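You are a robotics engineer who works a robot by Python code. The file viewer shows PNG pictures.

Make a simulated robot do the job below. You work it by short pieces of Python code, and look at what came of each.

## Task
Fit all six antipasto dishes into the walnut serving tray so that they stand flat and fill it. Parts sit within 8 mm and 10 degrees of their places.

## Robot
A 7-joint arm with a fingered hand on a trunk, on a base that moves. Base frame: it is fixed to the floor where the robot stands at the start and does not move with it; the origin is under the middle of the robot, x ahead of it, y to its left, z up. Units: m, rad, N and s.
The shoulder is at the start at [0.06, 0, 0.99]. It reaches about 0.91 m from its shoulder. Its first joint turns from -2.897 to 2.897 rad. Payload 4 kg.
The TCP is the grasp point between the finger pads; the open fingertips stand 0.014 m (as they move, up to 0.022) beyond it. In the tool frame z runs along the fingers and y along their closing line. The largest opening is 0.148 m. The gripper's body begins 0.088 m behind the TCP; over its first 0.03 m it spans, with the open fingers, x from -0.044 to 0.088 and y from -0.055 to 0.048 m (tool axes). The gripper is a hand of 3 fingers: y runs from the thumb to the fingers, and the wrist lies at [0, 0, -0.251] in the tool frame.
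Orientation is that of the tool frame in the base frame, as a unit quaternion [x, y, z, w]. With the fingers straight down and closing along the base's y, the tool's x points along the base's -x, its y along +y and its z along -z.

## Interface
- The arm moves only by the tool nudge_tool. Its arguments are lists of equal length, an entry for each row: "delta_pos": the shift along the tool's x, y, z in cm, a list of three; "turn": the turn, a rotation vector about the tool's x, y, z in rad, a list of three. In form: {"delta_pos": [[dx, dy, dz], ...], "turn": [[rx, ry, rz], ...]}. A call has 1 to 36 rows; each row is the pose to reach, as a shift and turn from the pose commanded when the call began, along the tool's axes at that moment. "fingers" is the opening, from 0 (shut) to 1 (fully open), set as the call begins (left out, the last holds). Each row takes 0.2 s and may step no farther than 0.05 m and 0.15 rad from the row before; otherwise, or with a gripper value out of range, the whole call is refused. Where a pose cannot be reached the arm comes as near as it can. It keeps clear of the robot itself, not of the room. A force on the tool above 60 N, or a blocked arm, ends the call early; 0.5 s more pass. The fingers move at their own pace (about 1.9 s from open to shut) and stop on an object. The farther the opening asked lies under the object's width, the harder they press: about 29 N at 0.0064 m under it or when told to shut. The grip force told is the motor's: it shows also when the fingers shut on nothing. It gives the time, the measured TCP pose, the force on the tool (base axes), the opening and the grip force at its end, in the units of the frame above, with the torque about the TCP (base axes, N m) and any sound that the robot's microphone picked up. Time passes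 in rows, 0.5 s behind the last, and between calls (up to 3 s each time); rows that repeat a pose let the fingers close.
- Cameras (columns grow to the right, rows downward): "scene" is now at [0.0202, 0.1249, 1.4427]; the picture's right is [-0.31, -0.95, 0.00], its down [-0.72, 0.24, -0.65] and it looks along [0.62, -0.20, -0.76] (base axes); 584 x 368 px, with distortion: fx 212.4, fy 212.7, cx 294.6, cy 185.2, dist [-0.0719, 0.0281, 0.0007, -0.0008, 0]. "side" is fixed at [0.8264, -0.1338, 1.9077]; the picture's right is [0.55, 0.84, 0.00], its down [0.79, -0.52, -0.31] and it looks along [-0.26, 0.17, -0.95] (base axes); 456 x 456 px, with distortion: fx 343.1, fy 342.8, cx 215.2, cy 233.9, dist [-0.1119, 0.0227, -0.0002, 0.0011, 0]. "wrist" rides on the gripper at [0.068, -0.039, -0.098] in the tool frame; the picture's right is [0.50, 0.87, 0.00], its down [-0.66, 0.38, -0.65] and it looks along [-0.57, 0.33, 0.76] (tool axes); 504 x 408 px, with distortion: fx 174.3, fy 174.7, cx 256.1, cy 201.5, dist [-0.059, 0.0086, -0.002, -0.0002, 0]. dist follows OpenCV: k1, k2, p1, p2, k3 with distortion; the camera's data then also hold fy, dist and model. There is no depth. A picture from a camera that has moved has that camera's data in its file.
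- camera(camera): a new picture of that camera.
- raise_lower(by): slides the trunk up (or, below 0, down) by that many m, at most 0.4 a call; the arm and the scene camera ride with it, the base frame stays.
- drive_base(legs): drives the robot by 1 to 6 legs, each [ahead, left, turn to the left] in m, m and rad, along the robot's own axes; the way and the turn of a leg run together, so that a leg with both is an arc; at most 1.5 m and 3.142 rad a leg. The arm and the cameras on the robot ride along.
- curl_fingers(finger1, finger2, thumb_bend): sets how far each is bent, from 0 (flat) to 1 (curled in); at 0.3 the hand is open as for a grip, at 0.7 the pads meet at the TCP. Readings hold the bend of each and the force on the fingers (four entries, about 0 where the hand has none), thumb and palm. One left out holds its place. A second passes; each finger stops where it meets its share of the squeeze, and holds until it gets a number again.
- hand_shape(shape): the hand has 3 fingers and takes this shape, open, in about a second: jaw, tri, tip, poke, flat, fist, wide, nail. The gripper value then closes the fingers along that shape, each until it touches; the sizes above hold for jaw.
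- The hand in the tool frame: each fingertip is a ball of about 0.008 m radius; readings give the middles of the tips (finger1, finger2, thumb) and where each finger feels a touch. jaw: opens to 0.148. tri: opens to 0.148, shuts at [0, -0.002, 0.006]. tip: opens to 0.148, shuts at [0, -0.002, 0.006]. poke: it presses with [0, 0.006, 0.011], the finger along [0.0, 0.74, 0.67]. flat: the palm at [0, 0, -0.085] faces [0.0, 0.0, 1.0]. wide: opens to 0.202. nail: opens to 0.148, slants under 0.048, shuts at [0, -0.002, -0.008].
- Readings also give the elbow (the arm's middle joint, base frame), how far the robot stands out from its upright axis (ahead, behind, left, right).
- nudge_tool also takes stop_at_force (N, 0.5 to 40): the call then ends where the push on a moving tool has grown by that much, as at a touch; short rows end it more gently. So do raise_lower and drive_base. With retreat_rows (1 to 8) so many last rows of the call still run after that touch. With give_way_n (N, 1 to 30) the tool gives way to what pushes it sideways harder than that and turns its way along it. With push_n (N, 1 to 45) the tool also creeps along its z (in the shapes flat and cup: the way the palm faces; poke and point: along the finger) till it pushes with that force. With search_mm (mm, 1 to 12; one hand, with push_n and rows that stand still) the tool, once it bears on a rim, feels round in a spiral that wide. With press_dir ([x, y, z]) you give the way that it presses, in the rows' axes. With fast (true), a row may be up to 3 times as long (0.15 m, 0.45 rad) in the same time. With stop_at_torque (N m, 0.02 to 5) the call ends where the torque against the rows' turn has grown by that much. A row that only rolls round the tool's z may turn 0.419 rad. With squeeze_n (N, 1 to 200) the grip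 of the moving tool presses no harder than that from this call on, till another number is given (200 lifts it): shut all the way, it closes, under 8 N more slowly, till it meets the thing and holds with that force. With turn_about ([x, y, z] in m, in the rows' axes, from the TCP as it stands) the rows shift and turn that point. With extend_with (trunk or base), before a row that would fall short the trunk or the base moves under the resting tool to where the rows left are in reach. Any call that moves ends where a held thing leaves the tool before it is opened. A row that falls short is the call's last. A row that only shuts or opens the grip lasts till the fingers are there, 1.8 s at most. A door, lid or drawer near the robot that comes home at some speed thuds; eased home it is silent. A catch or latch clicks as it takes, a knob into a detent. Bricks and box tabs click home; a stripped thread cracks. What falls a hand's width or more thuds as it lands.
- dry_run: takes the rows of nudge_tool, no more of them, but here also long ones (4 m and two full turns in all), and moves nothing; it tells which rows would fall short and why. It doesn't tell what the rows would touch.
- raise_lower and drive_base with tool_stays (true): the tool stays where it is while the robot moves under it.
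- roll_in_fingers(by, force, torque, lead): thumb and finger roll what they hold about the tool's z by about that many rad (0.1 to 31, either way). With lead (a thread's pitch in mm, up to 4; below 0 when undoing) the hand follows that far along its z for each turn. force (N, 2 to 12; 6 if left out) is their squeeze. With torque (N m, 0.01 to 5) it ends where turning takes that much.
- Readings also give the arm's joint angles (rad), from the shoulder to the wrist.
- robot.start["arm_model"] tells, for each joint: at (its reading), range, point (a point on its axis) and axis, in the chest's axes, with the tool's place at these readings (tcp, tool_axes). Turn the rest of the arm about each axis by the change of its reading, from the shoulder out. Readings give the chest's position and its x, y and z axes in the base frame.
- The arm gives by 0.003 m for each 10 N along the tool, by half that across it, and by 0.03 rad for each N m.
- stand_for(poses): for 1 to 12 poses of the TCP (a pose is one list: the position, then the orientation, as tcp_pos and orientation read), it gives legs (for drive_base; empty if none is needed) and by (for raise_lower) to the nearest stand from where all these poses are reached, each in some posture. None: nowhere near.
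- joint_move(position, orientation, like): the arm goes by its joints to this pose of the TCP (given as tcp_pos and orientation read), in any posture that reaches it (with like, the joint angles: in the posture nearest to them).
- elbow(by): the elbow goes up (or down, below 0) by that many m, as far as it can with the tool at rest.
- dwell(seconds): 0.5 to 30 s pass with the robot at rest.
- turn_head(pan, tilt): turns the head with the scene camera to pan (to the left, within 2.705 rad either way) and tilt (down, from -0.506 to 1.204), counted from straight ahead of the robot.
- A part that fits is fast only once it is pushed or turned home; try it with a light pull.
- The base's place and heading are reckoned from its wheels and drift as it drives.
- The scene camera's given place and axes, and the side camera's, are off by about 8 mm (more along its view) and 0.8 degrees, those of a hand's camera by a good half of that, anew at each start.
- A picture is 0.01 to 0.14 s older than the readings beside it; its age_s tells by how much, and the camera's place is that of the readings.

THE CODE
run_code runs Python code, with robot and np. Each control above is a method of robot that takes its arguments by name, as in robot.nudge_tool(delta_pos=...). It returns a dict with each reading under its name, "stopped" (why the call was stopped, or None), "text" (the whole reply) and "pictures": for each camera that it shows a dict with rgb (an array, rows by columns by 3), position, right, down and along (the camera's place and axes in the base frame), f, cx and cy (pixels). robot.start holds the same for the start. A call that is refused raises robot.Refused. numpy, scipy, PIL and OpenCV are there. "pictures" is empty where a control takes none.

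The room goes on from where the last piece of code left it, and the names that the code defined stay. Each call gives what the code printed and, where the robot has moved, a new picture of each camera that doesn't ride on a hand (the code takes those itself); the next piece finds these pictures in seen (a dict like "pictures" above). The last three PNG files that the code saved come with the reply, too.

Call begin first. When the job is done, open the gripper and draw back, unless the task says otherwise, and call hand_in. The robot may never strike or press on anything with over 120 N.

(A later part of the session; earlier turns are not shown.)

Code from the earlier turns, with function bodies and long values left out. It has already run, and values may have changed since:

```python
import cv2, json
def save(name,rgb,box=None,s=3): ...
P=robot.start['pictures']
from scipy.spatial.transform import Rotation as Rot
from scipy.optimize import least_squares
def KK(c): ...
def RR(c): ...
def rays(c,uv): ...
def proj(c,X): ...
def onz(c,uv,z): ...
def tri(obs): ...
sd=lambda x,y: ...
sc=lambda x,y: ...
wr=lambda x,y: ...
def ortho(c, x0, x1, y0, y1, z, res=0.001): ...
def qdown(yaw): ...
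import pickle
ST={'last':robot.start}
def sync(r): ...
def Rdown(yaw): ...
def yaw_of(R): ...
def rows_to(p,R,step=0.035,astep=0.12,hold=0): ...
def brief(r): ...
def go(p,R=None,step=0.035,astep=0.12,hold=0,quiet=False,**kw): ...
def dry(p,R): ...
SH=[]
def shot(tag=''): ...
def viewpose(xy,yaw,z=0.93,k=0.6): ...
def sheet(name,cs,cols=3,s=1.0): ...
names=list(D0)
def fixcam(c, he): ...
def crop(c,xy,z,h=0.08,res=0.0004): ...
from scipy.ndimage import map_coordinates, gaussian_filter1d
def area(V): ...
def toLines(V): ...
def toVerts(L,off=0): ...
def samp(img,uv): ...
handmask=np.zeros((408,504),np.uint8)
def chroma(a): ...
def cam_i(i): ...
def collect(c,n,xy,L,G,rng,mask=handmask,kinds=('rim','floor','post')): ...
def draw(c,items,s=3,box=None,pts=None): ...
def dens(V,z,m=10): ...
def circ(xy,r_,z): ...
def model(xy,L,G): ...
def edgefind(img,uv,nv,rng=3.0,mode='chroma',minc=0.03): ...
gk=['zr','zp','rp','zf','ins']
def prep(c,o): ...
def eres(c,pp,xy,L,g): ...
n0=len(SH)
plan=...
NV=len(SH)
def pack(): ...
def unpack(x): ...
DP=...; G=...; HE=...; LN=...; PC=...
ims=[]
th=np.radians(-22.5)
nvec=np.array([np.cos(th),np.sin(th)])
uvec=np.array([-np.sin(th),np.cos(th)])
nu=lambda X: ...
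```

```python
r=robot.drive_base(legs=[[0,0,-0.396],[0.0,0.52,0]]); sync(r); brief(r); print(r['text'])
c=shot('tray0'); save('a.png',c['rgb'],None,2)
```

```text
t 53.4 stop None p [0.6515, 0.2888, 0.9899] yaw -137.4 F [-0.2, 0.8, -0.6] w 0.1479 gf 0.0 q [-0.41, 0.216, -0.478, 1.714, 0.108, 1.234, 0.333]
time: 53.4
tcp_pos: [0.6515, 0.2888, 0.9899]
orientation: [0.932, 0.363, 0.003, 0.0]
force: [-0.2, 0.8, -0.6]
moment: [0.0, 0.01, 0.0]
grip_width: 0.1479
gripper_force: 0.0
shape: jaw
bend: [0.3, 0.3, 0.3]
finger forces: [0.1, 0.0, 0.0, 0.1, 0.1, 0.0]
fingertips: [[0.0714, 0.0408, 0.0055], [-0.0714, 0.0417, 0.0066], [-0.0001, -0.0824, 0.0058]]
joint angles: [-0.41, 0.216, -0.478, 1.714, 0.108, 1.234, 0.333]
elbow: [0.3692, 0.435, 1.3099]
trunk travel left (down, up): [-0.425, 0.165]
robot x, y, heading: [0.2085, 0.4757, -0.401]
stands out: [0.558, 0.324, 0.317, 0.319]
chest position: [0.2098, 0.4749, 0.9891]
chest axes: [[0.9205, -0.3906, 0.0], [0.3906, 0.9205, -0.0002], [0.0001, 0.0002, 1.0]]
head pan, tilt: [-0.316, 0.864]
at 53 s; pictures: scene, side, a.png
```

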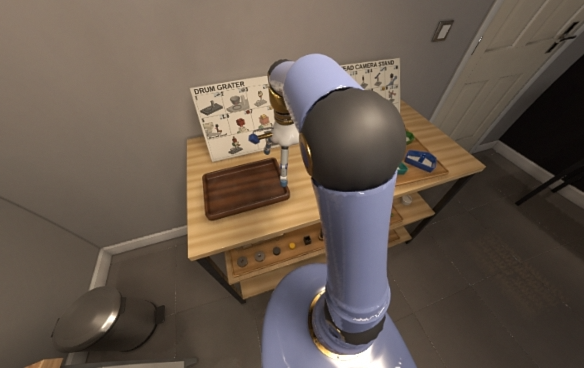

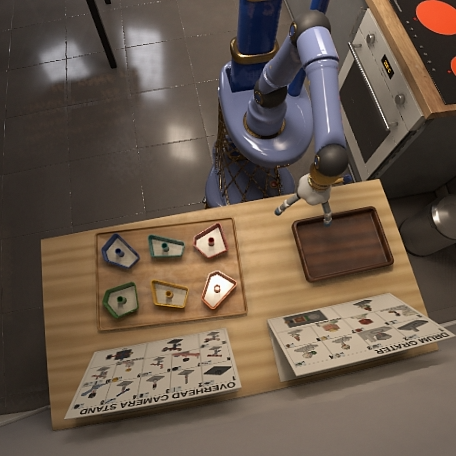

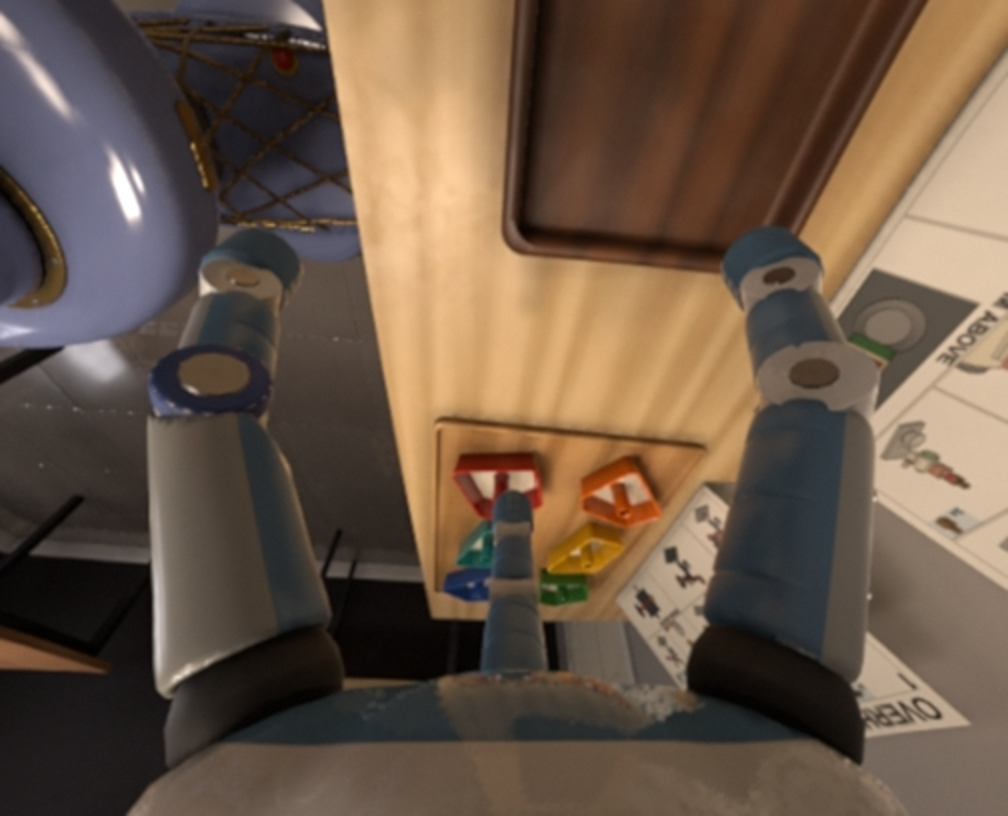

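```python
TC0=np.array([0.785,0.39])
n0=len(SH); T0=n0
plan=[(TC0,-2.4,0.99,0.5),(TC0,-3.2,0.99,0.5),(TC0,-4.0,0.99,0.8),(TC0+0.06*uvec,-4.0,0.93,0.8),(TC0-0.06*uvec,-4.0,0.93,0.8),(TC0-0.03*nvec,-5.2,0.97,0.3),(TC0-0.06*uvec-0.04*nvec,-0.9,0.95,0.3),(TC0+0.06*uvec-0.04*nvec,-0.9,0.95,0.3)]
for xy,y,z,k in plan:
    p,R=viewpose(xy,y,z,k)
    if abs(y+0.9)<1e-6 and abs(((yaw_of(ST['R'])-y+np.pi)%(2*np.pi))-np.pi)>0.1:
        go(np.r_[TC0-0.05*nvec,0.98],Rdown(-3.0),quiet=True)
    t=dry(p,R)
    if not t.startswith('every row'): print(y,t); continue
    r=go(p,R,hold=3); shot('tray')
    if not r['ok']: break
sheet('a.png',SH[n0:])
```

```text
t 55.0 stop None p [0.7751, 0.3508, 0.9921] yaw -137.5 F [-1.2, 0.0, -0.4] w 0.1479 gf 0.1 q [-0.456, 0.529, -0.393, 1.251, 0.199, 1.398, 0.504]
t 57.1 stop None p [0.7506, 0.372, 0.9896] yaw 176.4 F [0.0, -0.4, -0.1] w 0.1479 gf 0.1 q [-0.614, 0.457, -0.539, 1.401, 0.236, 1.347, 1.299]
t 59.2 stop None p [0.7259, 0.4109, 0.9899] yaw 130.7 F [0.7, -0.2, -0.3] w 0.1479 gf 0.1 q [-0.857, 0.394, -0.728, 1.538, 0.269, 1.307, 2.128]
t 60.5 stop None p [0.7488, 0.4675, 0.9285] yaw 130.6 F [0.5, 0.4, 0.0] w 0.1479 gf 0.0 q [-0.915, 0.508, -0.667, 1.566, 0.33, 1.183, 2.215]
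t 62.0 stop None p [0.7019, 0.3554, 0.9297] yaw 130.6 F [0.5, -0.1, 0.8] w 0.1479 gf 0.0 q [-0.747, 0.403, -0.716, 1.723, 0.288, 1.122, 1.976]
t 64.9 stop None p [0.7576, 0.4253, 0.9723] yaw 62.0 F [0.5, 0.3, 0.8] w 0.1479 gf 0.0 q [-1.124, 0.82, -1.372, 1.445, 0.801, 1.511, 3.009]
t 73.4 stop None p [0.7469, 0.3428, 0.9493] yaw -51.7 F [0.8, -0.5, 0.7] w 0.1479 gf 0.0 q [-0.522, 0.487, -0.49, 1.475, 0.236, 1.239, -1.068]
t 74.9 stop None p [0.7929, 0.454, 0.9507] yaw -51.7 F [0.1, -0.9, -0.4] w 0.1479 gf 0.1 q [-0.67, 0.578, -0.421, 1.312, 0.234, 1.3, -0.82]
at 75 s; pictures: scene, side, a.png
```

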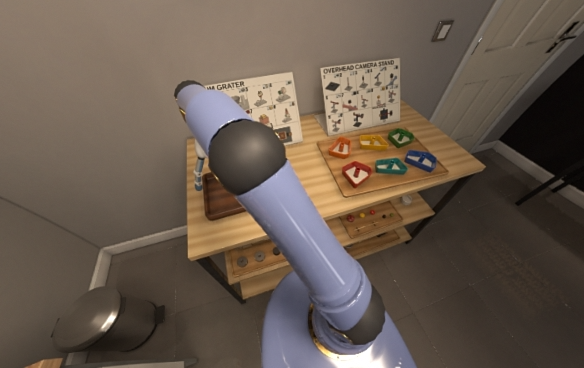

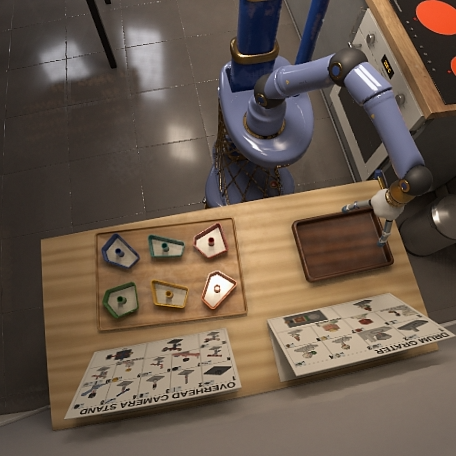

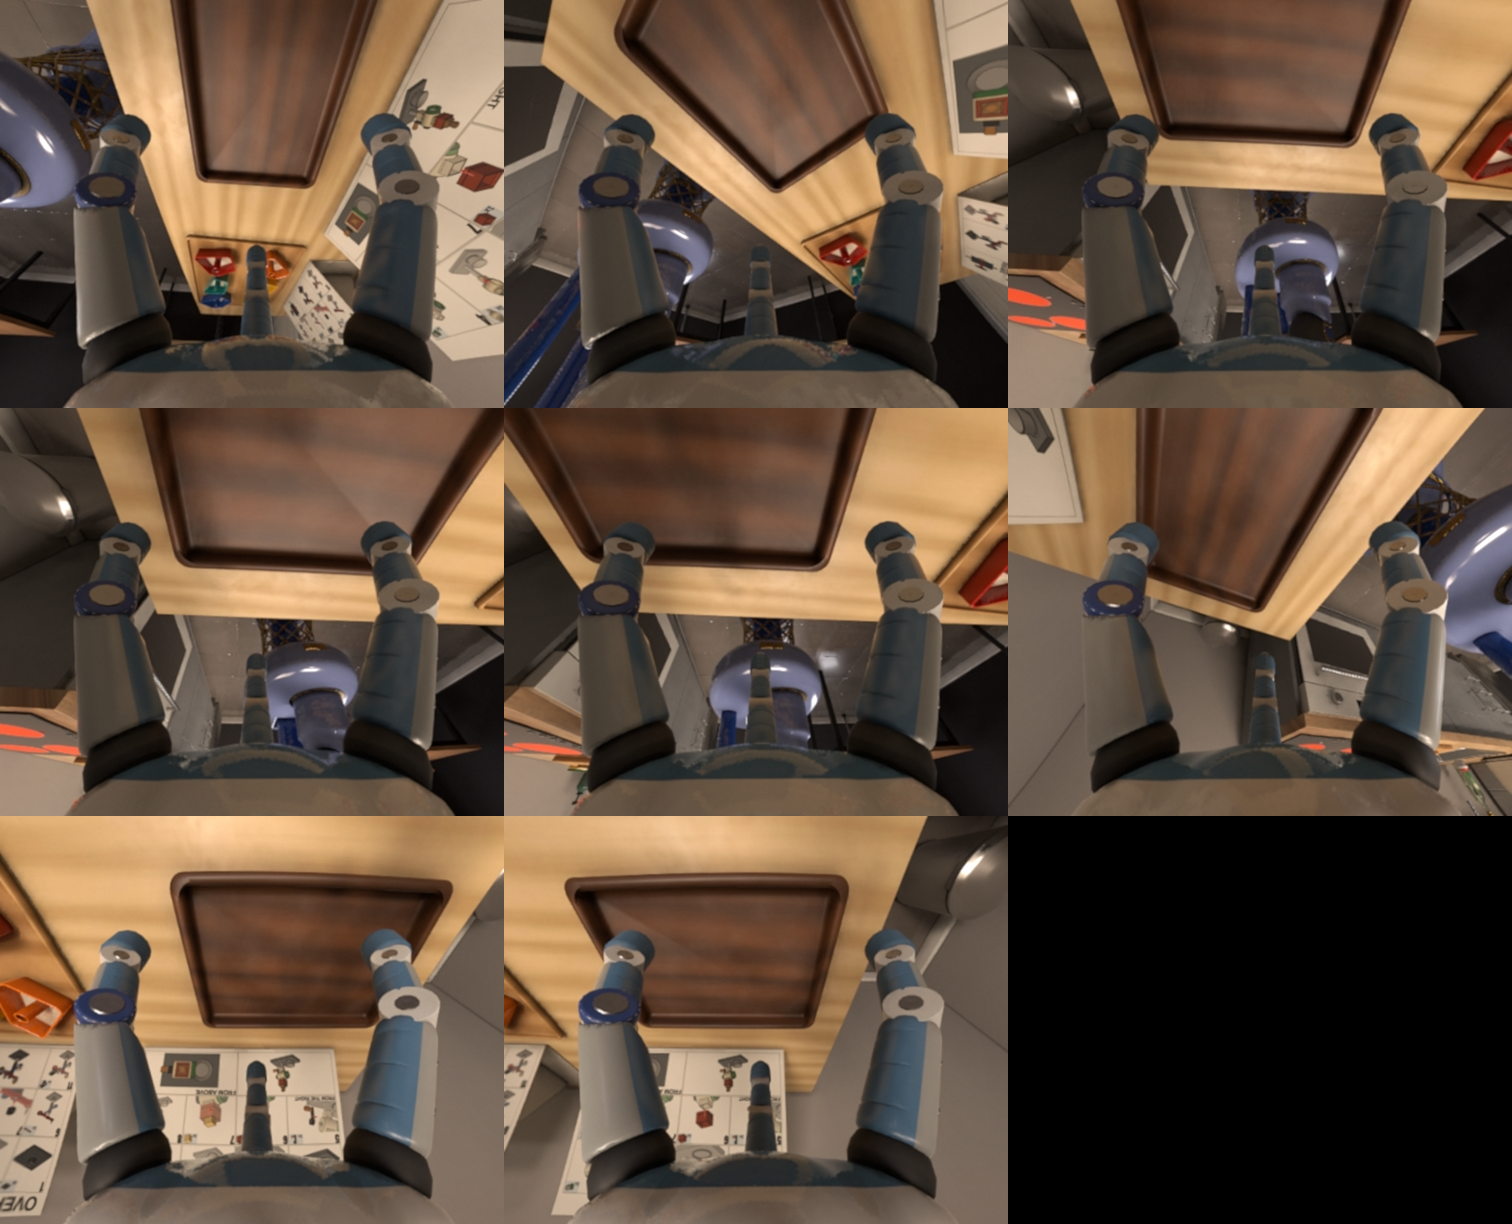

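```python
def orthoT(c,T,z,hx=0.17,hy=0.125,res=0.0005):
    # tray frame: X along the long side, Y across; picture: X right, Y up
    xs=np.arange(-hx,hx-res/2,res);ys=np.arange(hy,-hy+res/2,-res)
    Y,X=np.meshgrid(ys,xs,indexing='ij'); ca,sa=np.cos(T[2]),np.sin(T[2])
    pts=np.c_[T[0]+ca*X.ravel()-sa*Y.ravel(),T[1]+sa*X.ravel()+ca*Y.ravel(),np.full(X.size,z)]
    uv=proj(c,pts).astype(np.float32).reshape(X.shape+(2,))
    pc=(pts-c['position'])@RR(c).T
    uv[((pc[:,2]<=0)|(np.hypot(pc[:,0],pc[:,1])>2.4*pc[:,2])).reshape(X.shape)]=-10
    return cv2.remap(np.asarray(c['rgb']).astype(np.uint8),uv[...,0],uv[...,1],cv2.INTER_CUBIC)
c=fixcam(SH[T0+6],HE); q=onz(c,[(167,875-816),(456,880-816),(203,1027-816)],0.826); print(q)
c=fixcam(SH[T0+7],HE); q2=onz(c,[(562-504,877-816),(851-504,876-816),(813-504,1028-816)],0.826); print(q2)
ctr=(q[0,:2]+q2[2,:2])/2; d=q[0,:2]-q2[1,:2]
TR=np.array([*ctr,np.arctan2(d[1],d[0])]); print(TR,np.degrees(TR[2]))
ims=[(np.clip((orthoT(fixcam(SH[T0+k],HE),TR,0.826)/255.)**0.6*300,0,255)).astype(np.uint8) for k in (0,1,2,5,6,7)]
save('a.png',np.vstack([np.hstack(ims[:2]),np.hstack(ims[2:4]),np.hstack(ims[4:])]),None,1)
```

```text
[[0.6444 0.2851 0.826 ]
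 [0.7576 0.5681 0.826 ]
 [0.8413 0.2019 0.826 ]]
[[0.6435 0.2889 0.826 ]
 [0.7595 0.5681 0.826 ]
 [0.9619 0.4889 0.826 ]]
[ 0.8032  0.387  -1.9573] -112.14298838579633
at 75 s; pictures: a.png
```

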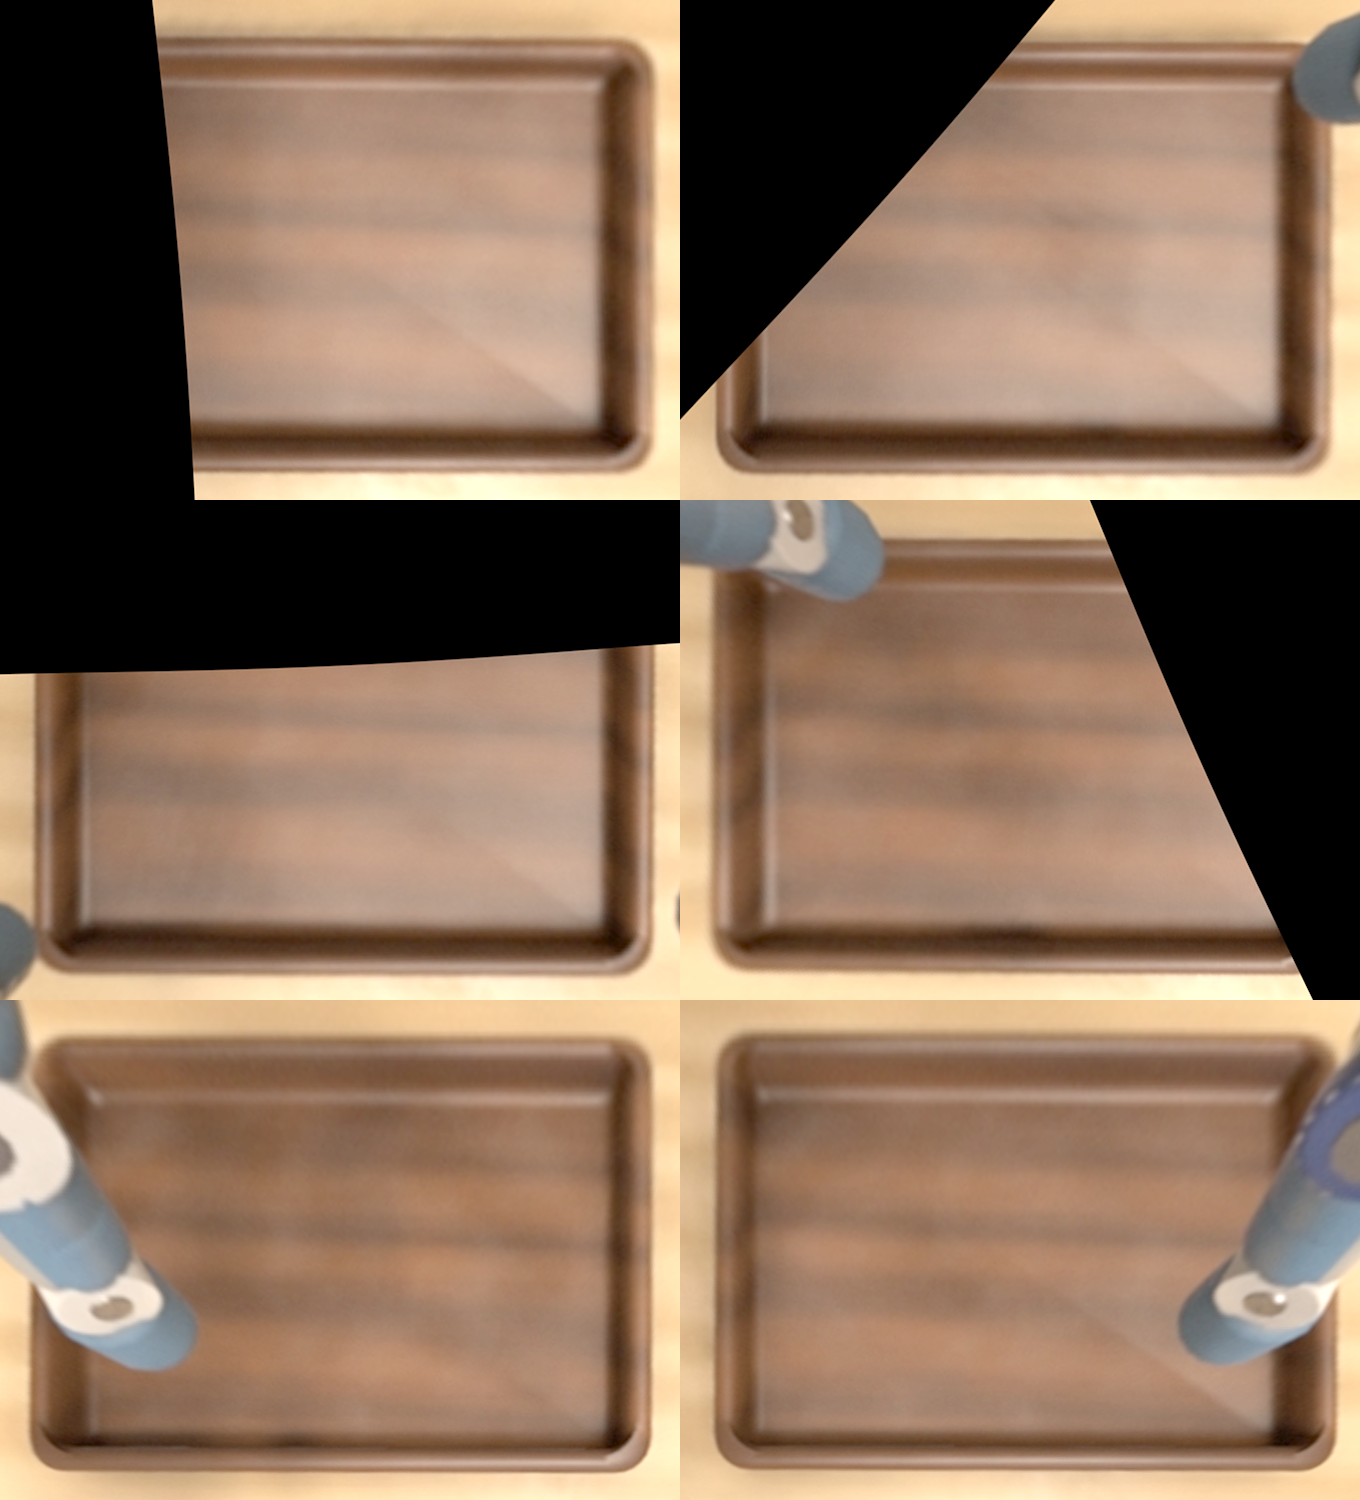

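```python
TG=dict(a=0.154,b=0.108,z=0.826)
RT=0.004
def trayL(a,b): return np.array([[0,a],[np.pi/2,b],[np.pi,a],[-np.pi/2,b]])
def rot2(t): return np.array([[np.cos(t),-np.sin(t)],[np.sin(t),np.cos(t)]])
def tray_collect(c,T,TG,rng,mask=handmask,occl=None,minc=0.03):
    img=np.asarray(c['rgb'],float); cp=np.array(c['position']); out=[]
    L=trayL(TG['a']-RT,TG['b']-RT); V=toVerts(L)@rot2(T[2]).T+T[:2]
    for k in range(4):
        a,b=V[k],V[(k+1)%4]; ln=np.linalg.norm(b-a); an=L[k,0]+T[2]; nn=np.array([np.cos(an),np.sin(an)])
        side=(cp[:2]-a)@nn
        if side>-0.01: continue
        h=cp[2]-(TG['z']-RT); e=np.array([h,-side]); e/=np.linalg.norm(e)
        s_=np.arange(0.015,ln-0.015,0.004)/ln; X=np.c_[a+s_[:,None]*(b-a)+nn*RT*e[0],np.full(len(s_),TG['z']-RT+RT*e[1])]
        N=np.tile([*nn,0],(len(X),1)); uv=proj(c,X); uv2=proj(c,X+0.001*N)
        tv=proj(c,X+0.001*np.cross(N,[0,0,1.]))-uv; tv/=np.linalg.norm(tv,axis=1)[:,None]
        nv=np.c_[-tv[:,1],tv[:,0]]; sg=((uv2-uv)*nv).sum(1); nv*=np.sign(sg)[:,None]; sc_=np.abs(sg)
        pc=(X-cp)@RR(c).T
        ok=(uv[:,0]>rng+3)&(uv[:,0]<500-rng)&(uv[:,1]>rng+3)&(uv[:,1]<404-rng)&(pc[:,2]>0.03)&(sc_>0.25)&(np.hypot(pc[:,0],pc[:,1])<2.2*pc[:,2])
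        ok[ok]&=mask[uv[ok,1].astype(int),uv[ok,0].astype(int)]==0
        if occl is not None: ok[ok]&=occl[uv[ok,1].astype(int),uv[ok,0].astype(int)]==0
        if not ok.any(): continue
        # dark inside -> bright outside
        t=np.arange(-rng-2,rng+2.01,0.25); pr=samp(img,uv[ok][:,None,:]+t[None,:,None]*nv[ok][:,None,:])[...,:2].mean(-1)/255
        g=gaussian_filter1d(pr,2.0,axis=1,order=1)*4; g[:,np.abs(t)>rng]=0
        kk=g.argmax(1); kk=np.clip(kk,1,len(t)-2); ii=np.arange(len(kk)); a_,b_,c_=g[ii,kk-1],g[ii,kk],g[ii,kk+1]
        good=(a_>0)&(c_>0)&(b_>minc); o=t[kk]+0.125*(a_-c_)/(a_-2*b_+c_-1e-12)
        for p_,s1 in zip((uv[ok]+o[:,None]*nv[ok])[good],sc_[ok][good]): out.append(('rim',k,p_[0],p_[1],s1))
    return out
def tres(c,pp,T,TG):
    kind,k,dc,sc_=pp; d=dc@np.array([c['right'],c['down'],c['along']]); z=TG['z']-RT
    X=(c['position']+d*((z-c['position'][2])/d[:,2])[:,None])[:,:2]-T[:2]
    L=trayL(TG['a']-RT,TG['b']-RT); an=L[k,0]+T[2]; nn=np.c_[np.cos(an),np.sin(an)]
    dn=(d[:,:2]*nn).sum(1); cs=np.abs(d[:,2])/np.hypot(dn,d[:,2])
    return ((X*nn).sum(1)-L[k,1]-RT/cs)*1000*sc_
rob=lambda e,s=0.6:np.sign(e)*np.sqrt(np.log1p((e/s)**2))*s
TI=list(range(T0-1,T0+8)); pcs=np.zeros((len(TI),6))
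for rng in (5,3,2):
    data=[prep(c,tray_collect(c,TR,TG,rng)) for c in [fixcam(fixcam(SH[i],HE),pcs[j]) for j,i in enumerate(TI)]]
    base=[fixcam(SH[i],HE) for i in TI]
    def res(x):
        tg=dict(zip('abz',x[3:6]));pc=x[6:].reshape(-1,6)
        return np.r_[np.concatenate([rob(tres(fixcam(base[j],pc[j]),data[j],x[:3],tg))/0.8 for j in range(len(TI))]),(pc/np.r_[[.0006]*3,[.0015]*3]).ravel()]
    s=least_squares(res,np.r_[TR,TG['a'],TG['b'],TG['z'],pcs.ravel()],x_scale=0.001,max_nfev=30)
    TR=s.x[:3];TG=dict(zip('abz',map(float,s.x[3:6])));pcs=s.x[6:].reshape(-1,6)
    print(len(s.fun),np.sqrt(np.mean(s.fun**2)),TR,np.degrees(TR[2]),TG)
print(pcs.std(0))
# mean brightness profile across each wall, in tray coordinates at rim height
import matplotlib; matplotlib.use('Agg'); import matplotlib.pyplot as plt
fig,ax=plt.subplots(2,2,figsize=(14,9))
for j,i in enumerate(TI):
    c=fixcam(fixcam(SH[i],HE),pcs[j]); img=np.asarray(c['rgb'],float); cp=rot2(-TR[2])@(c['position'][:2]-TR[:2])
    for k,(an,d) in enumerate(trayL(TG['a'],TG['b'])):
        nn=np.array([np.cos(an),np.sin(an)]);tt=np.array([-nn[1],nn[0]]); o=np.arange(-0.04,0.006,0.0003); w=np.arange(-0.05,0.05,0.002)
        Q=((d+o)[:,None,None]*nn+w[None,:,None]*tt).reshape(-1,2)@rot2(TR[2]).T+TR[:2]
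        uv=proj(c,np.c_[Q,np.full(len(Q),TG['z'])])
        if (uv<2).any() or (uv[:,0]>501).any() or (uv[:,1]>405).any() or handmask[uv[:,1].astype(int),uv[:,0].astype(int)].any(): continue
        ax.flat[k].plot(o*1000,np.log(samp(img,uv).mean(-1).reshape(len(o),-1).mean(1)),label='%d side %.0f h %.0f'%(j,(cp@nn-d)*1000,(c['position'][2]-TG['z'])*1000))
for a in ax.flat: a.legend();a.grid()
plt.tight_layout();plt.savefig('a.png',dpi=90)
```

```text
1066 0.16118243891652273 [ 0.7995  0.3872 -1.9615] -112.38763275149212 {'a': 0.15228840235580413, 'b': 0.1070724119628177, 'z': 0.833186305698471}
1113 0.16244091278107284 [ 0.7994  0.3871 -1.9616] -112.38876165425084 {'a': 0.15220495508366533, 'b': 0.10709669152580975, 'z': 0.833221834894151}
1117 0.1628278438643181 [ 0.7994  0.3871 -1.9616] -112.38911869813069 {'a': 0.15218917557147646, 'b': 0.10710229288071468, 'z': 0.833225563767168}
[0.0003 0.0004 0.0004 0.0006 0.0005 0.0005]
Traceback (most recent call last):
  File "code17", line 49, in <module>
    import matplotlib; matplotlib.use('Agg'); import matplotlib.pyplot as plt
    ^^^^^^^^^^^^^^^^^
ModuleNotFoundError: No module named 'matplotlib'
at 75 s; pictures: none, as the robot has not moved
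```

```python
rows=[];E=[]
for k,(an,d) in enumerate(trayL(TG['a'],TG['b'])):
  for j,i in enumerate(TI):
    c=fixcam(fixcam(SH[i],HE),pcs[j]); img=np.asarray(c['rgb'],float); cp=rot2(-TR[2])@(c['position'][:2]-TR[:2])
    nn=np.array([np.cos(an),np.sin(an)]);tt=np.array([-nn[1],nn[0]]); o=np.arange(-0.045,0.005,0.00005); w=np.arange(-0.05,0.05,0.002)
    Q=((d+o)[:,None,None]*nn+w[None,:,None]*tt).reshape(-1,2)@rot2(TR[2]).T+TR[:2]
    uv=proj(c,np.c_[Q,np.full(len(Q),TG['z'])])
    if (uv<2).any() or (uv[:,0]>501).any() or (uv[:,1]>405).any() or handmask[uv[:,1].astype(int),uv[:,0].astype(int)].any(): continue
    pr=samp(img,uv).reshape(len(o),-1,3).mean(1); im=np.tile(np.clip(pr*2.2,0,255).astype(np.uint8)[None],(40,1,1)).copy()
    for m in range(0,1000,100): cv2.line(im,(m,30),(m,40),(0,255,255),1)
    cv2.putText(im,'k%d v%d tan %.2f'%(k,j,(d-0.01-cp@nn)/(c['position'][2]-TG['z'])),(3,20),0,0.5,(255,255,255),1)
    rows.append(im)
save('a.png',np.vstack(rows),None,1)
# layout: tray frame, X along the long side
walls=[('orange',3,3),('green',4,3),('yellow',2,3),('yellow',3,0),('blue',3,0),('blue',4,1),('red',4,1),('teal',2,1),('teal',3,2),('orange',2,2)]
pairs=[('orange',4,'green',3),('green',0,'yellow',1),('yellow',0,'blue',2),('blue',0,'red',3),('red',0,'teal',1),('teal',0,'orange',1),('orange',0,'red',1),('red',2,'green',2),('green',1,'blue',1)]
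def edge(n,k,ps): 
    V=toVerts(LN[n])@rot2(ps[2]).T+ps[:2]; a=LN[n][k,0]+ps[2]; return V[k],V[(k+1)%len(V)],np.array([np.cos(a),np.sin(a)])
def layout(g):
    def res(x):
        PS={n:x[3*i:3*i+3] for i,n in enumerate(names)}; L=trayL(*x[18:20]); e=[]
        for n,k,w in walls:
            a,b,_=edge(n,k,PS[n]); nn=np.array([np.cos(L[w,0]),np.sin(L[w,0])]); e+=[a@nn-L[w,1],b@nn-L[w,1]]
        for n,k,m,l in pairs:
            a,b,nn=edge(n,k,PS[n]);c_,d_,mm=edge(m,l,PS[m]); e+=[(c_-a)@nn-g,(d_-a)@nn-g]
        return np.array(e)*1000
    init={'orange':(-.085,-.055),'green':(0.02,-.045),'yellow':(.10,-.035),'blue':(.08,.055),'red':(-.03,.045),'teal':(-.105,.03)}
    x0=[]
    for n in names:
        _,k,w=[q for q in walls if q[0]==n][0]; x0+=[*init[n],trayL(1,1)[w,0]-LN[n][k,0]]
    s=least_squares(res,np.r_[x0,.14,.095]); return {n:s.x[3*i:3*i+3] for i,n in enumerate(names)},s.x[18:],s.fun
for g in (0,0.002,0.003,0.004,0.005):
    PS,ab,f=layout(g); print(g,ab*2,round(np.sqrt(np.mean(f**2)),2),round(abs(f).max(),2))
```

```text
0 [0.2736 0.1859] 0.16 0.35
0.002 [0.2776 0.1877] 0.09 0.2
0.003 [0.2796 0.1887] 0.12 0.29
0.004 [0.2816 0.1896] 0.18 0.39
0.005 [0.2836 0.1905] 0.24 0.49
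at 75 s; pictures: a.png
```

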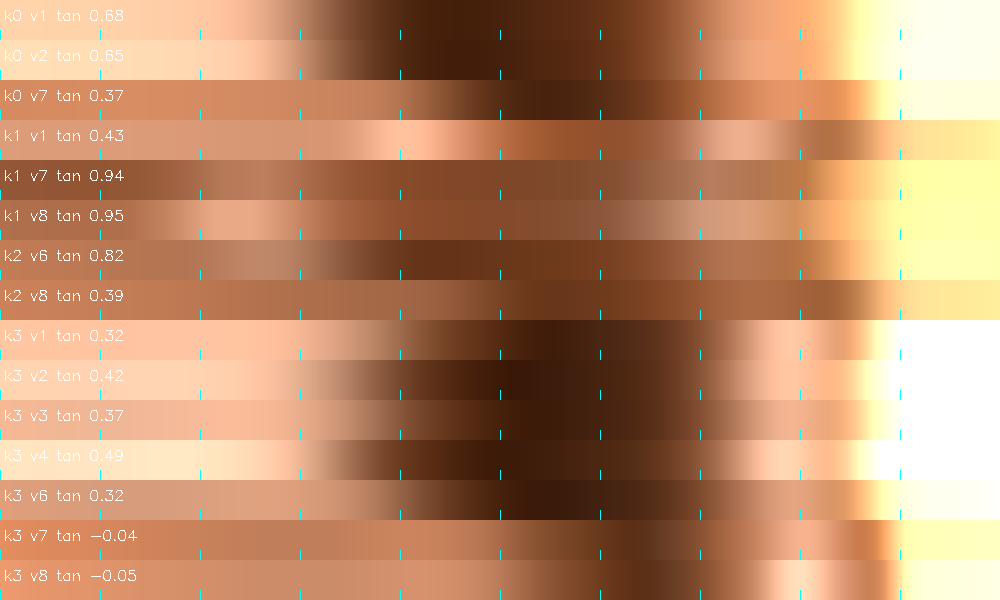

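```python
PS0,ab,f=layout(0.0022)
wrap=lambda a:(a+np.pi)%(2*np.pi)-np.pi
COL=dict(blue=(60,90,200),teal=(30,150,140),red=(200,40,40),green=(60,150,50),yellow=(230,190,40),orange=(240,120,40))
im=np.full((700,1000,3),255,np.uint8); tp=lambda V:np.round(np.c_[500+V[:,0]*3000,350-V[:,1]*3000]).astype(np.int32)
cv2.polylines(im,[tp(toVerts(trayL(TG['a'],TG['b'])))],True,(90,50,30),2)
for n in names:
    cv2.fillPoly(im,[tp(toVerts(LN[n])@rot2(PS0[n][2]).T+PS0[n][:2])],COL[n]); cv2.circle(im,tuple(tp(PS0[n][None,:2])[0].tolist()),29,(0,0,0),2)
    print(n,PS0[n][:2],'turn A %.1f  B %.1f'%(np.degrees(wrap(PS0[n][2]+TR[2])),np.degrees(wrap(PS0[n][2]+TR[2]+np.pi))))
save('a.png',im,None,1)
tipdir=np.array([[0.866,0.5,0],[-0.866,0.5,0],[0,-1,0]])
def clearance(n,yaw,rt=0.023):
    F=Rdown(yaw).apply(tipdir)[:,:2]*rt; L=LN[n]; NN=np.c_[np.cos(L[:,0]),np.sin(L[:,0])]
    return (L[:,1]-0.0035-F@NN.T-0.008).min()
for n in names: print(n,[(d,round(clearance(n,np.radians(d))*1000,1)) for d in range(0,120,10)])
r=go(np.array([0.70,0.33,0.97]),Rdown(-1.5))
for sh in ('tri',):
    r=robot.hand_shape(shape=sh); print(r['fingertips'],r['grip_width'],r['bend'])
r=go(ST['p'],hold=8,fingers=0.2); print(r['fingertips'],r['grip_width'],r['bend'])
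c=shot('closed'); save('b.png',c['rgb'],None,2)
```

```text
blue [0.0759 0.0549] turn A -125.9  B 54.1
teal [-0.1086  0.0321] turn A -65.9  B 114.1
red [-0.0306  0.0464] turn A -95.9  B 84.1
green [ 0.02   -0.0432] turn A 89.1  B -90.9
yellow [ 0.1042 -0.0364] turn A 114.0  B -66.0
orange [-0.08   -0.0562] turn A 143.8  B -36.2
blue [(0, np.float64(11.6)), (10, np.float64(9.4)), (20, np.float64(7.8)), (30, np.float64(6.9)), (40, np.float64(6.7)), (50, np.float64(6.4)), (60, np.float64(5.2)), (70, np.float64(4.6)), (80, np.float64(4.7)), (90, np.float64(5.5)), (100, np.float64(6.9)), (110, np.float64(9.0))]
teal [(0, np.float64(-3.2)), (10, np.float64(-1.7)), (20, np.float64(0.4)), (30, np.float64(1.1)), (40, np.float64(-0.5)), (50, np.float64(-1.5)), (60, np.float64(-1.7)), (70, np.float64(-1.3)), (80, np.float64(-2.2)), (90, np.float64(-3.5)), (100, np.float64(-4.1)), (110, np.float64(-4.0))]
red [(0, np.float64(12.5)), (10, np.float64(10.9)), (20, np.float64(9.9)), (30, np.float64(9.6)), (40, np.float64(10.1)), (50, np.float64(11.2)), (60, np.float64(13.0)), (70, np.float64(14.8)), (80, np.float64(14.4)), (90, np.float64(14.7)), (100, np.float64(15.7)), (110, np.float64(14.7))]
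green [(0, np.float64(10.7)), (10, np.float64(10.0)), (20, np.float64(10.0)), (30, np.float64(10.7)), (40, np.float64(12.0)), (50, np.float64(14.0)), (60, np.float64(14.4)), (70, np.float64(13.3)), (80, np.float64(12.9)), (90, np.float64(13.2)), (100, np.float64(14.1)), (110, np.float64(12.1))]
yellow [(0, np.float64(1.3)), (10, np.float64(2.8)), (20, np.float64(4.9)), (30, np.float64(4.7)), (40, np.float64(3.7)), (50, np.float64(3.3)), (60, np.float64(3.6)), (70, np.float64(4.3)), (80, np.float64(2.3)), (90, np.float64(1.1)), (100, np.float64(0.5)), (110, np.float64(0.5))]
orange [(0, np.float64(4.2)), (10, np.float64(5.7)), (20, np.float64(7.8)), (30, np.float64(10.1)), (40, np.float64(7.8)), (50, np.float64(6.2)), (60, np.float64(5.2)), (70, np.float64(4.9)), (80, np.float64(5.2)), (90, np.float64(4.0)), (100, np.float64(3.3)), (110, np.float64(3.4))]
t 76.4 stop None p [0.6994, 0.3311, 0.9708] yaw -86.0 F [0.0, 0.3, 0.4] w 0.1479 gf 0.1 q [-0.625, 0.354, -0.63, 1.632, 0.218, 1.229, -0.522]
[[0.0714, 0.0408, 0.0055], [-0.0714, 0.0417, 0.0066], [-0.0001, -0.0824, 0.0058]] 0.1479 [0.3, 0.3, 0.3]
t 81.4 stop None p [0.6998, 0.332, 0.9696] yaw -86.0 F [0.9, -0.5, 0.1] w 0.0281 gf 0.1 q [-0.627, 0.356, -0.63, 1.63, 0.22, 1.229, -0.52]
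[[0.0194, 0.0105, 0.006], [-0.0205, 0.0111, 0.0057], [-0.0001, -0.0225, 0.0058]] 0.0281 [0.62, 0.62, 0.63]
at 81 s; pictures: scene, side, a.png, b.png
```

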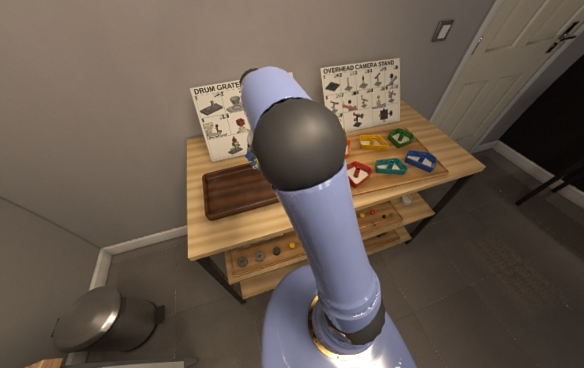

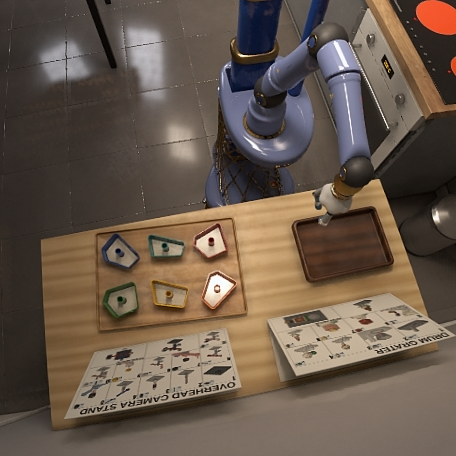

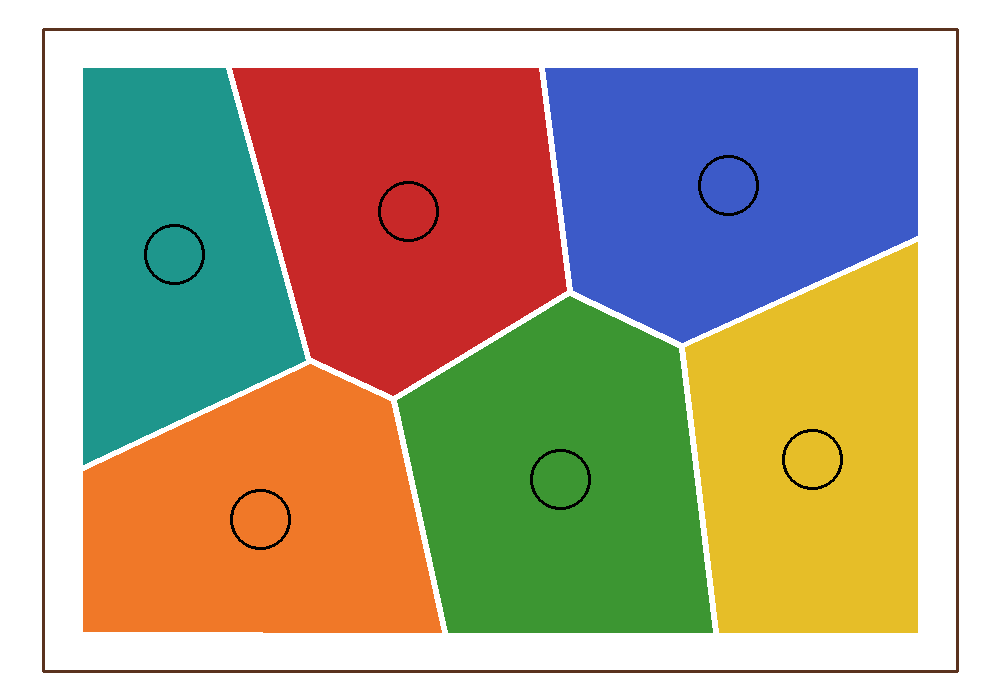

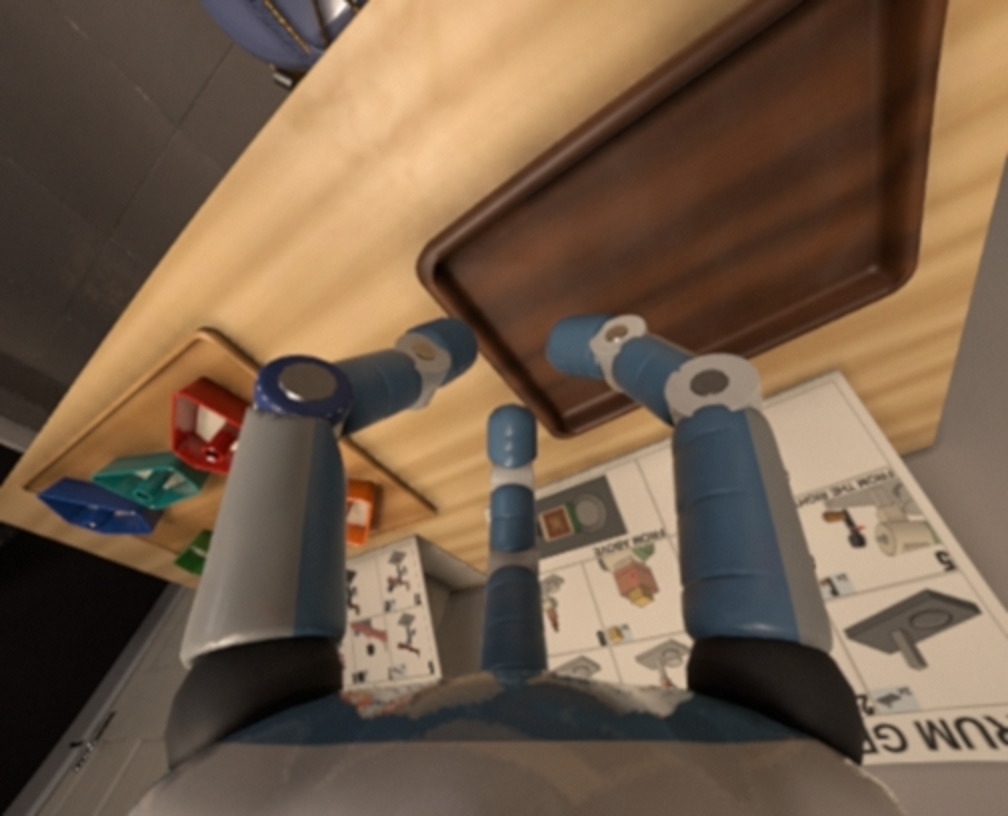

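```python
PSB={n:np.array([-v[0],-v[1],v[2]+np.pi]) for n,v in PS0.items()}
def target(n,T): return np.r_[T[:2]+rot2(T[2])@PSB[n][:2],T[2]+PSB[n][2]]
# mask for the nearly shut hand
shutmask=np.zeros((408,504),np.uint8)
cv2.fillPoly(shutmask,[np.array([(124,182),(140,172),(170,172),(200,160),(235,152),(250,165),(248,188),(222,205),(180,222),(180,408),(80,408),(88,320),(118,210)]),np.array([(268,165),(280,151),(325,151),(350,170),(384,176),(395,210),(422,320),(440,408),(335,408),(330,220),(300,198),(268,188)]),np.array([(238,192),(274,192),(278,340),(236,340)]),np.array([(60,330),(450,330),(450,408),(60,408)])],1)
def maskof(c): return handmask if c['w']>0.1 else shutmask
def fit_tray(cs,T,rngs=(10,5,3,2),show=None):
    cs=[fixcam(c,HE) for c in cs]; T=np.array(T,float); pcs=np.zeros((len(cs),6))
    for rng in rngs:
        cc=[fixcam(c,p) for c,p in zip(cs,pcs)]; oo=[tray_collect(c,T,TG,rng,maskof(c)) for c in cc]
        data=[prep(c,o) if o else None for c,o in zip(cc,oo)]
        def res(x):
            pc=x[3:].reshape(-1,6)
            return np.r_[np.concatenate([rob(tres(fixcam(cs[j],pc[j]),data[j],x[:3],TG),max(0.6,rng/4))/0.8 for j in range(len(cs)) if data[j] is not None]),(pc/np.r_[[.0005]*3,[.001]*3]).ravel()]
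        s=least_squares(res,np.r_[T,pcs.ravel()],x_scale=0.001,max_nfev=30); T=s.x[:3]; pcs=s.x[3:].reshape(-1,6)
    print('tray',T[:2],'%.2f'%np.degrees(T[2]),'rms %.2f'%np.sqrt(np.mean(s.fun**2)),'pts/edge',[sum(p[1]==k for o in oo for p in o) for k in range(4)],'pc',np.abs(pcs[:,:3]).max().round(4))
    if show:
        V=toVerts(trayL(TG['a'],TG['b']))@rot2(T[2]).T+T[:2]
        save(show,np.hstack([draw(fixcam(c,p),[],2,(0,0,504,260),[q[2:4] for q in o]) for c,p,o in zip(cs,pcs,oo)]),None,1 if len(cs)<2 else 0.8)
    return T
r=robot.drive_base(legs=[[0.015,-0.08,0]]); sync(r); brief(r); print(r['robot x, y, heading'])
go(np.r_[TR[:2]-0.06*nvec,0.96],Rdown(-0.9),hold=3); c1=shot('tray')
go(np.r_[TR[:2]-0.03*nvec-0.03*uvec,0.96],Rdown(-2.4),hold=3); c2=shot('tray')
TR=fit_tray([c1,c2],TR,show='a.png')
go(np.r_[TR[:2]-0.03*nvec-0.03*uvec,0.85],hold=3,fingers=0.06)
r=go(np.r_[ST['p'][:2],0.81],step=0.003,stop_at_force=3); print(r['fingertips'])
r=robot.dwell(seconds=0.5); brief(r); sync(r); zt=r['tcp_pos'][2]
go(np.r_[ST['p'][:2],0.93])
```

```text
t 82.8 stop None p [0.6813, 0.2509, 0.9696] yaw -85.9 F [0.7, 0.6, 0.1] w 0.0281 gf 0.1 q [-0.625, 0.356, -0.63, 1.628, 0.22, 1.23, -0.52]
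[0.194, 0.3921, -0.402]
t 84.8 stop None p [0.7444, 0.4114, 0.9603] yaw -51.7 F [-0.3, 0.0, 0.5] w 0.0281 gf 0.0 q [-0.756, 0.475, -0.393, 1.436, 0.185, 1.265, -0.721]
t 88.1 stop None p [0.7611, 0.3706, 0.9611] yaw -137.7 F [0.5, 0.5, 0.1] w 0.0281 gf 0.1 q [-0.867, 0.59, -0.728, 1.361, 0.387, 1.332, 0.567]
tray [0.8002 0.3876] -112.27 rms 0.15 pts/edge [40, 87, 23, 39] pc 0.0004
t 89.6 stop None p [0.7624, 0.3716, 0.8537] yaw -137.7 F [-0.2, 0.4, -0.3] w 0.0088 gf 0.0 q [-0.855, 0.705, -0.675, 1.532, 0.476, 1.07, 0.496]
!! short/stopped 0.0132 0.005 time: 92.5
tcp_pos: [0.7629, 0.3716, 0.8231]
orientation: [0.932, 0.361, 0.0, 0.002]
force: [0.0, 0.2, 0.8]
moment: [0.01, 0.02, 0.01]
grip_width: 0.0104
gripper_force: 0.0
shape: tri
bend: [0.68, 0.68, 0.67]
finger forces: [0.2, 0.0, 0.1, 0.0, 1.0, 0.0]
fingertips: [[0.0109, 0.0063, 0.0061], [-0.0113, 0.0065, 0.0057], [0.0, -0.0118, 0.0064]]
touch: [-, -, [0.0, -0.0129, 0.0147]]
joint angles: [-0
t 92.5 stop stopped in row 12: the force on the tool changed by as much as was asked; the commanded pose now lies on the row's line, as far along as the tool got p [0.7629, 0.3716, 0.8231] yaw -137.7 F [0.0, 0.2, 0.8] w 0.0104 gf 0.0 q [-0.838, 0.745, -0.646, 1.559, 0.501, 1.007, 0.478]
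[[0.0109, 0.0063, 0.0061], [-0.0113, 0.0065, 0.0057], [0.0, -0.0118, 0.0064]]
t 93.0 stop None p [0.763, 0.3715, 0.8234] yaw -137.7 F [0.0, 0.0, 1.8] w 0.0094 gf 0.0 q [-0.838, 0.745, -0.646, 1.557, 0.501, 1.007, 0.478]
t 94.3 stop None p [0.7621, 0.37, 0.93] yaw -137.7 F [-0.2, -0.1, 0.3] w 0.0093 gf 0.1 q [-0.857, 0.609, -0.696, 1.428, 0.396, 1.244, 0.555]
at 94 s; pictures: scene, side, a.png
```

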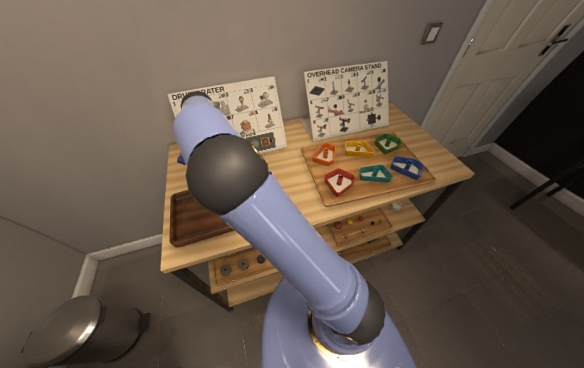

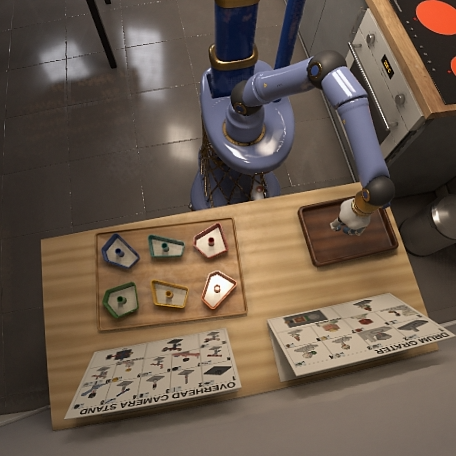

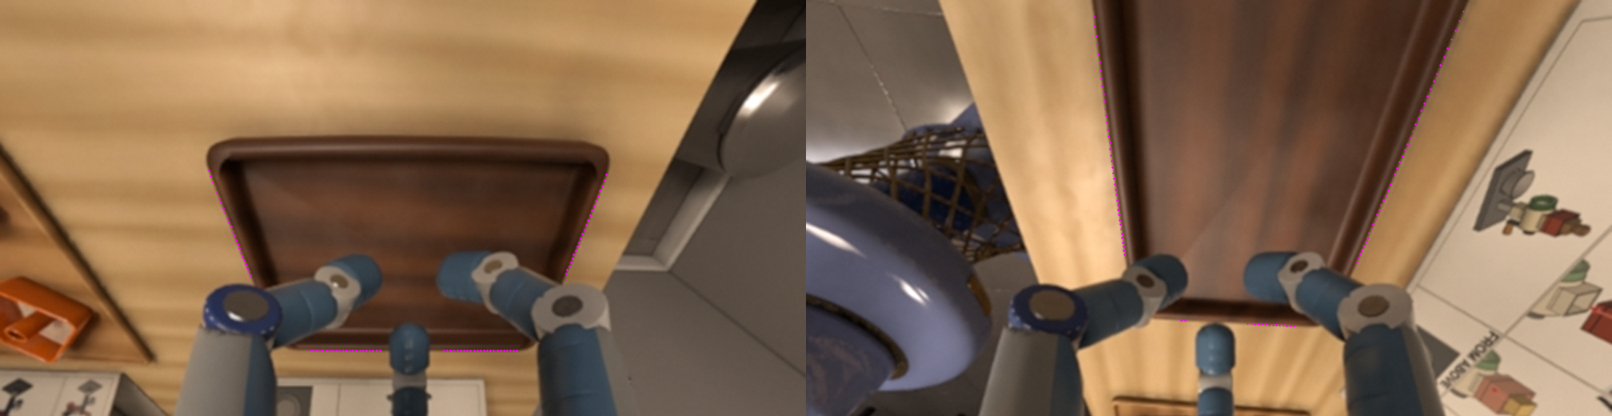

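```python
def to_local(c,pose):
    # camera expressed in the frame of the dish (pose: x,y,yaw[,dz,rx,ry]); model heights stay as in G
    ps=np.r_[pose,np.zeros(6-len(pose))]
    M=(Rot.from_euler('z',ps[2])*Rot.from_rotvec([ps[4],ps[5],0])).as_matrix(); zc=np.array([0,0,G['zp']-0.008])
    d=dict(c); d['position']=M.T@(np.array(c['position'])-np.array([ps[0],ps[1],ps[3]])-zc)+zc
    for k in ('right','down','along'): d[k]=M.T@np.array(c[k])
    return d
Z2=np.zeros(2)
def fit_dish(n,cs,pose,rngs=(5,3,2),free=False,show=None,kinds=('rim','floor','post'),zsig=0.003,tsig=0.03,quiet=False):
    cs=[fixcam(c,HE) for c in cs]; pose=np.r_[pose,np.zeros(6-len(pose))]; p0=pose.copy(); pcs=np.zeros((len(cs),6))
    for rng in rngs:
        cc=[to_local(fixcam(c,p),pose) for c,p in zip(cs,pcs)]; oo=[collect(c,n,Z2,LN[n],G,rng,maskof(c),kinds) for c in cc]
        data=[prep(c,o) if o else None for c,o in zip(cc,oo)]
        def res(x):
            pc=x[6:].reshape(-1,6)
            pri=(x[3:6]-p0[3:6])/(np.array([zsig,tsig,tsig]) if free else np.array([1e-4,1e-4,1e-4]))
            return np.r_[np.concatenate([rob(eres(to_local(fixcam(cs[j],pc[j]),x[:6]),data[j],Z2,LN[n],G),max(0.5,rng/4))/0.8 for j in range(len(cs)) if data[j] is not None]),pri,(pc/np.r_[[.0005]*3,[.001]*3]).ravel()]
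        s=least_squares(res,np.r_[pose,pcs.ravel()],x_scale=0.001,max_nfev=30); pose=s.x[:6]; pcs=s.x[6:].reshape(-1,6)
    if not quiet: print(n,pose[:2],'yaw %.2f'%np.degrees(wrap(pose[2])),'dz %.1f'%(pose[3]*1000),'tilt',np.degrees(pose[4:]).round(1),'rms %.2f'%np.sqrt(np.mean(s.fun**2)),'n',[len(o) for o in oo])
    if show:
        save(show,np.hstack([draw(to_local(fixcam(c,p),pose),model(Z2,LN[n],G),3,(110,0,400,290),[q[2:4] for q in o]) for c,p,o in zip(cs,pcs,oo)]),None,1 if len(cs)<2 else 0.8)
    return pose
POSE={n:np.r_[DP[n],0.] for n in names}
PY=dict(red=-160,teal=-212,orange=-90,green=-65,yellow=-95,blue=-120)
def look_dish(n,show='a.png'):
    y=np.radians(PY[n])+POSE[n][2]
    p,R=viewpose(POSE[n][:2],y,0.91,0.6); r=go(p,R,hold=3,quiet=True); assert r['ok']; c1=shot(n)
    r=go(np.r_[POSE[n][:2],0.885],R,hold=3,quiet=True); assert r['ok']; c2=shot(n)
    POSE[n]=fit_dish(n,[c1,c2],POSE[n][:3],show=show)[:3]
go(np.array([0.62,0.15,0.94]),Rdown(np.radians(-160)),fingers=0.2)
look_dish('red')
print(DP['red'])
```

```text
t 96.3 stop None p [0.6193, 0.1487, 0.9392] yaw -159.9 F [-0.7, 0.1, -0.4] w 0.0306 gf 0.0 q [-0.593, 0.403, -0.925, 1.768, 0.354, 1.147, 0.377]
red [0.555 0.022] yaw -0.10 dz -0.0 tilt [0. 0.] rms 0.34 n [192, 48]
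[0.5462 0.0253]
at 99 s; pictures: scene, side, a.png
```

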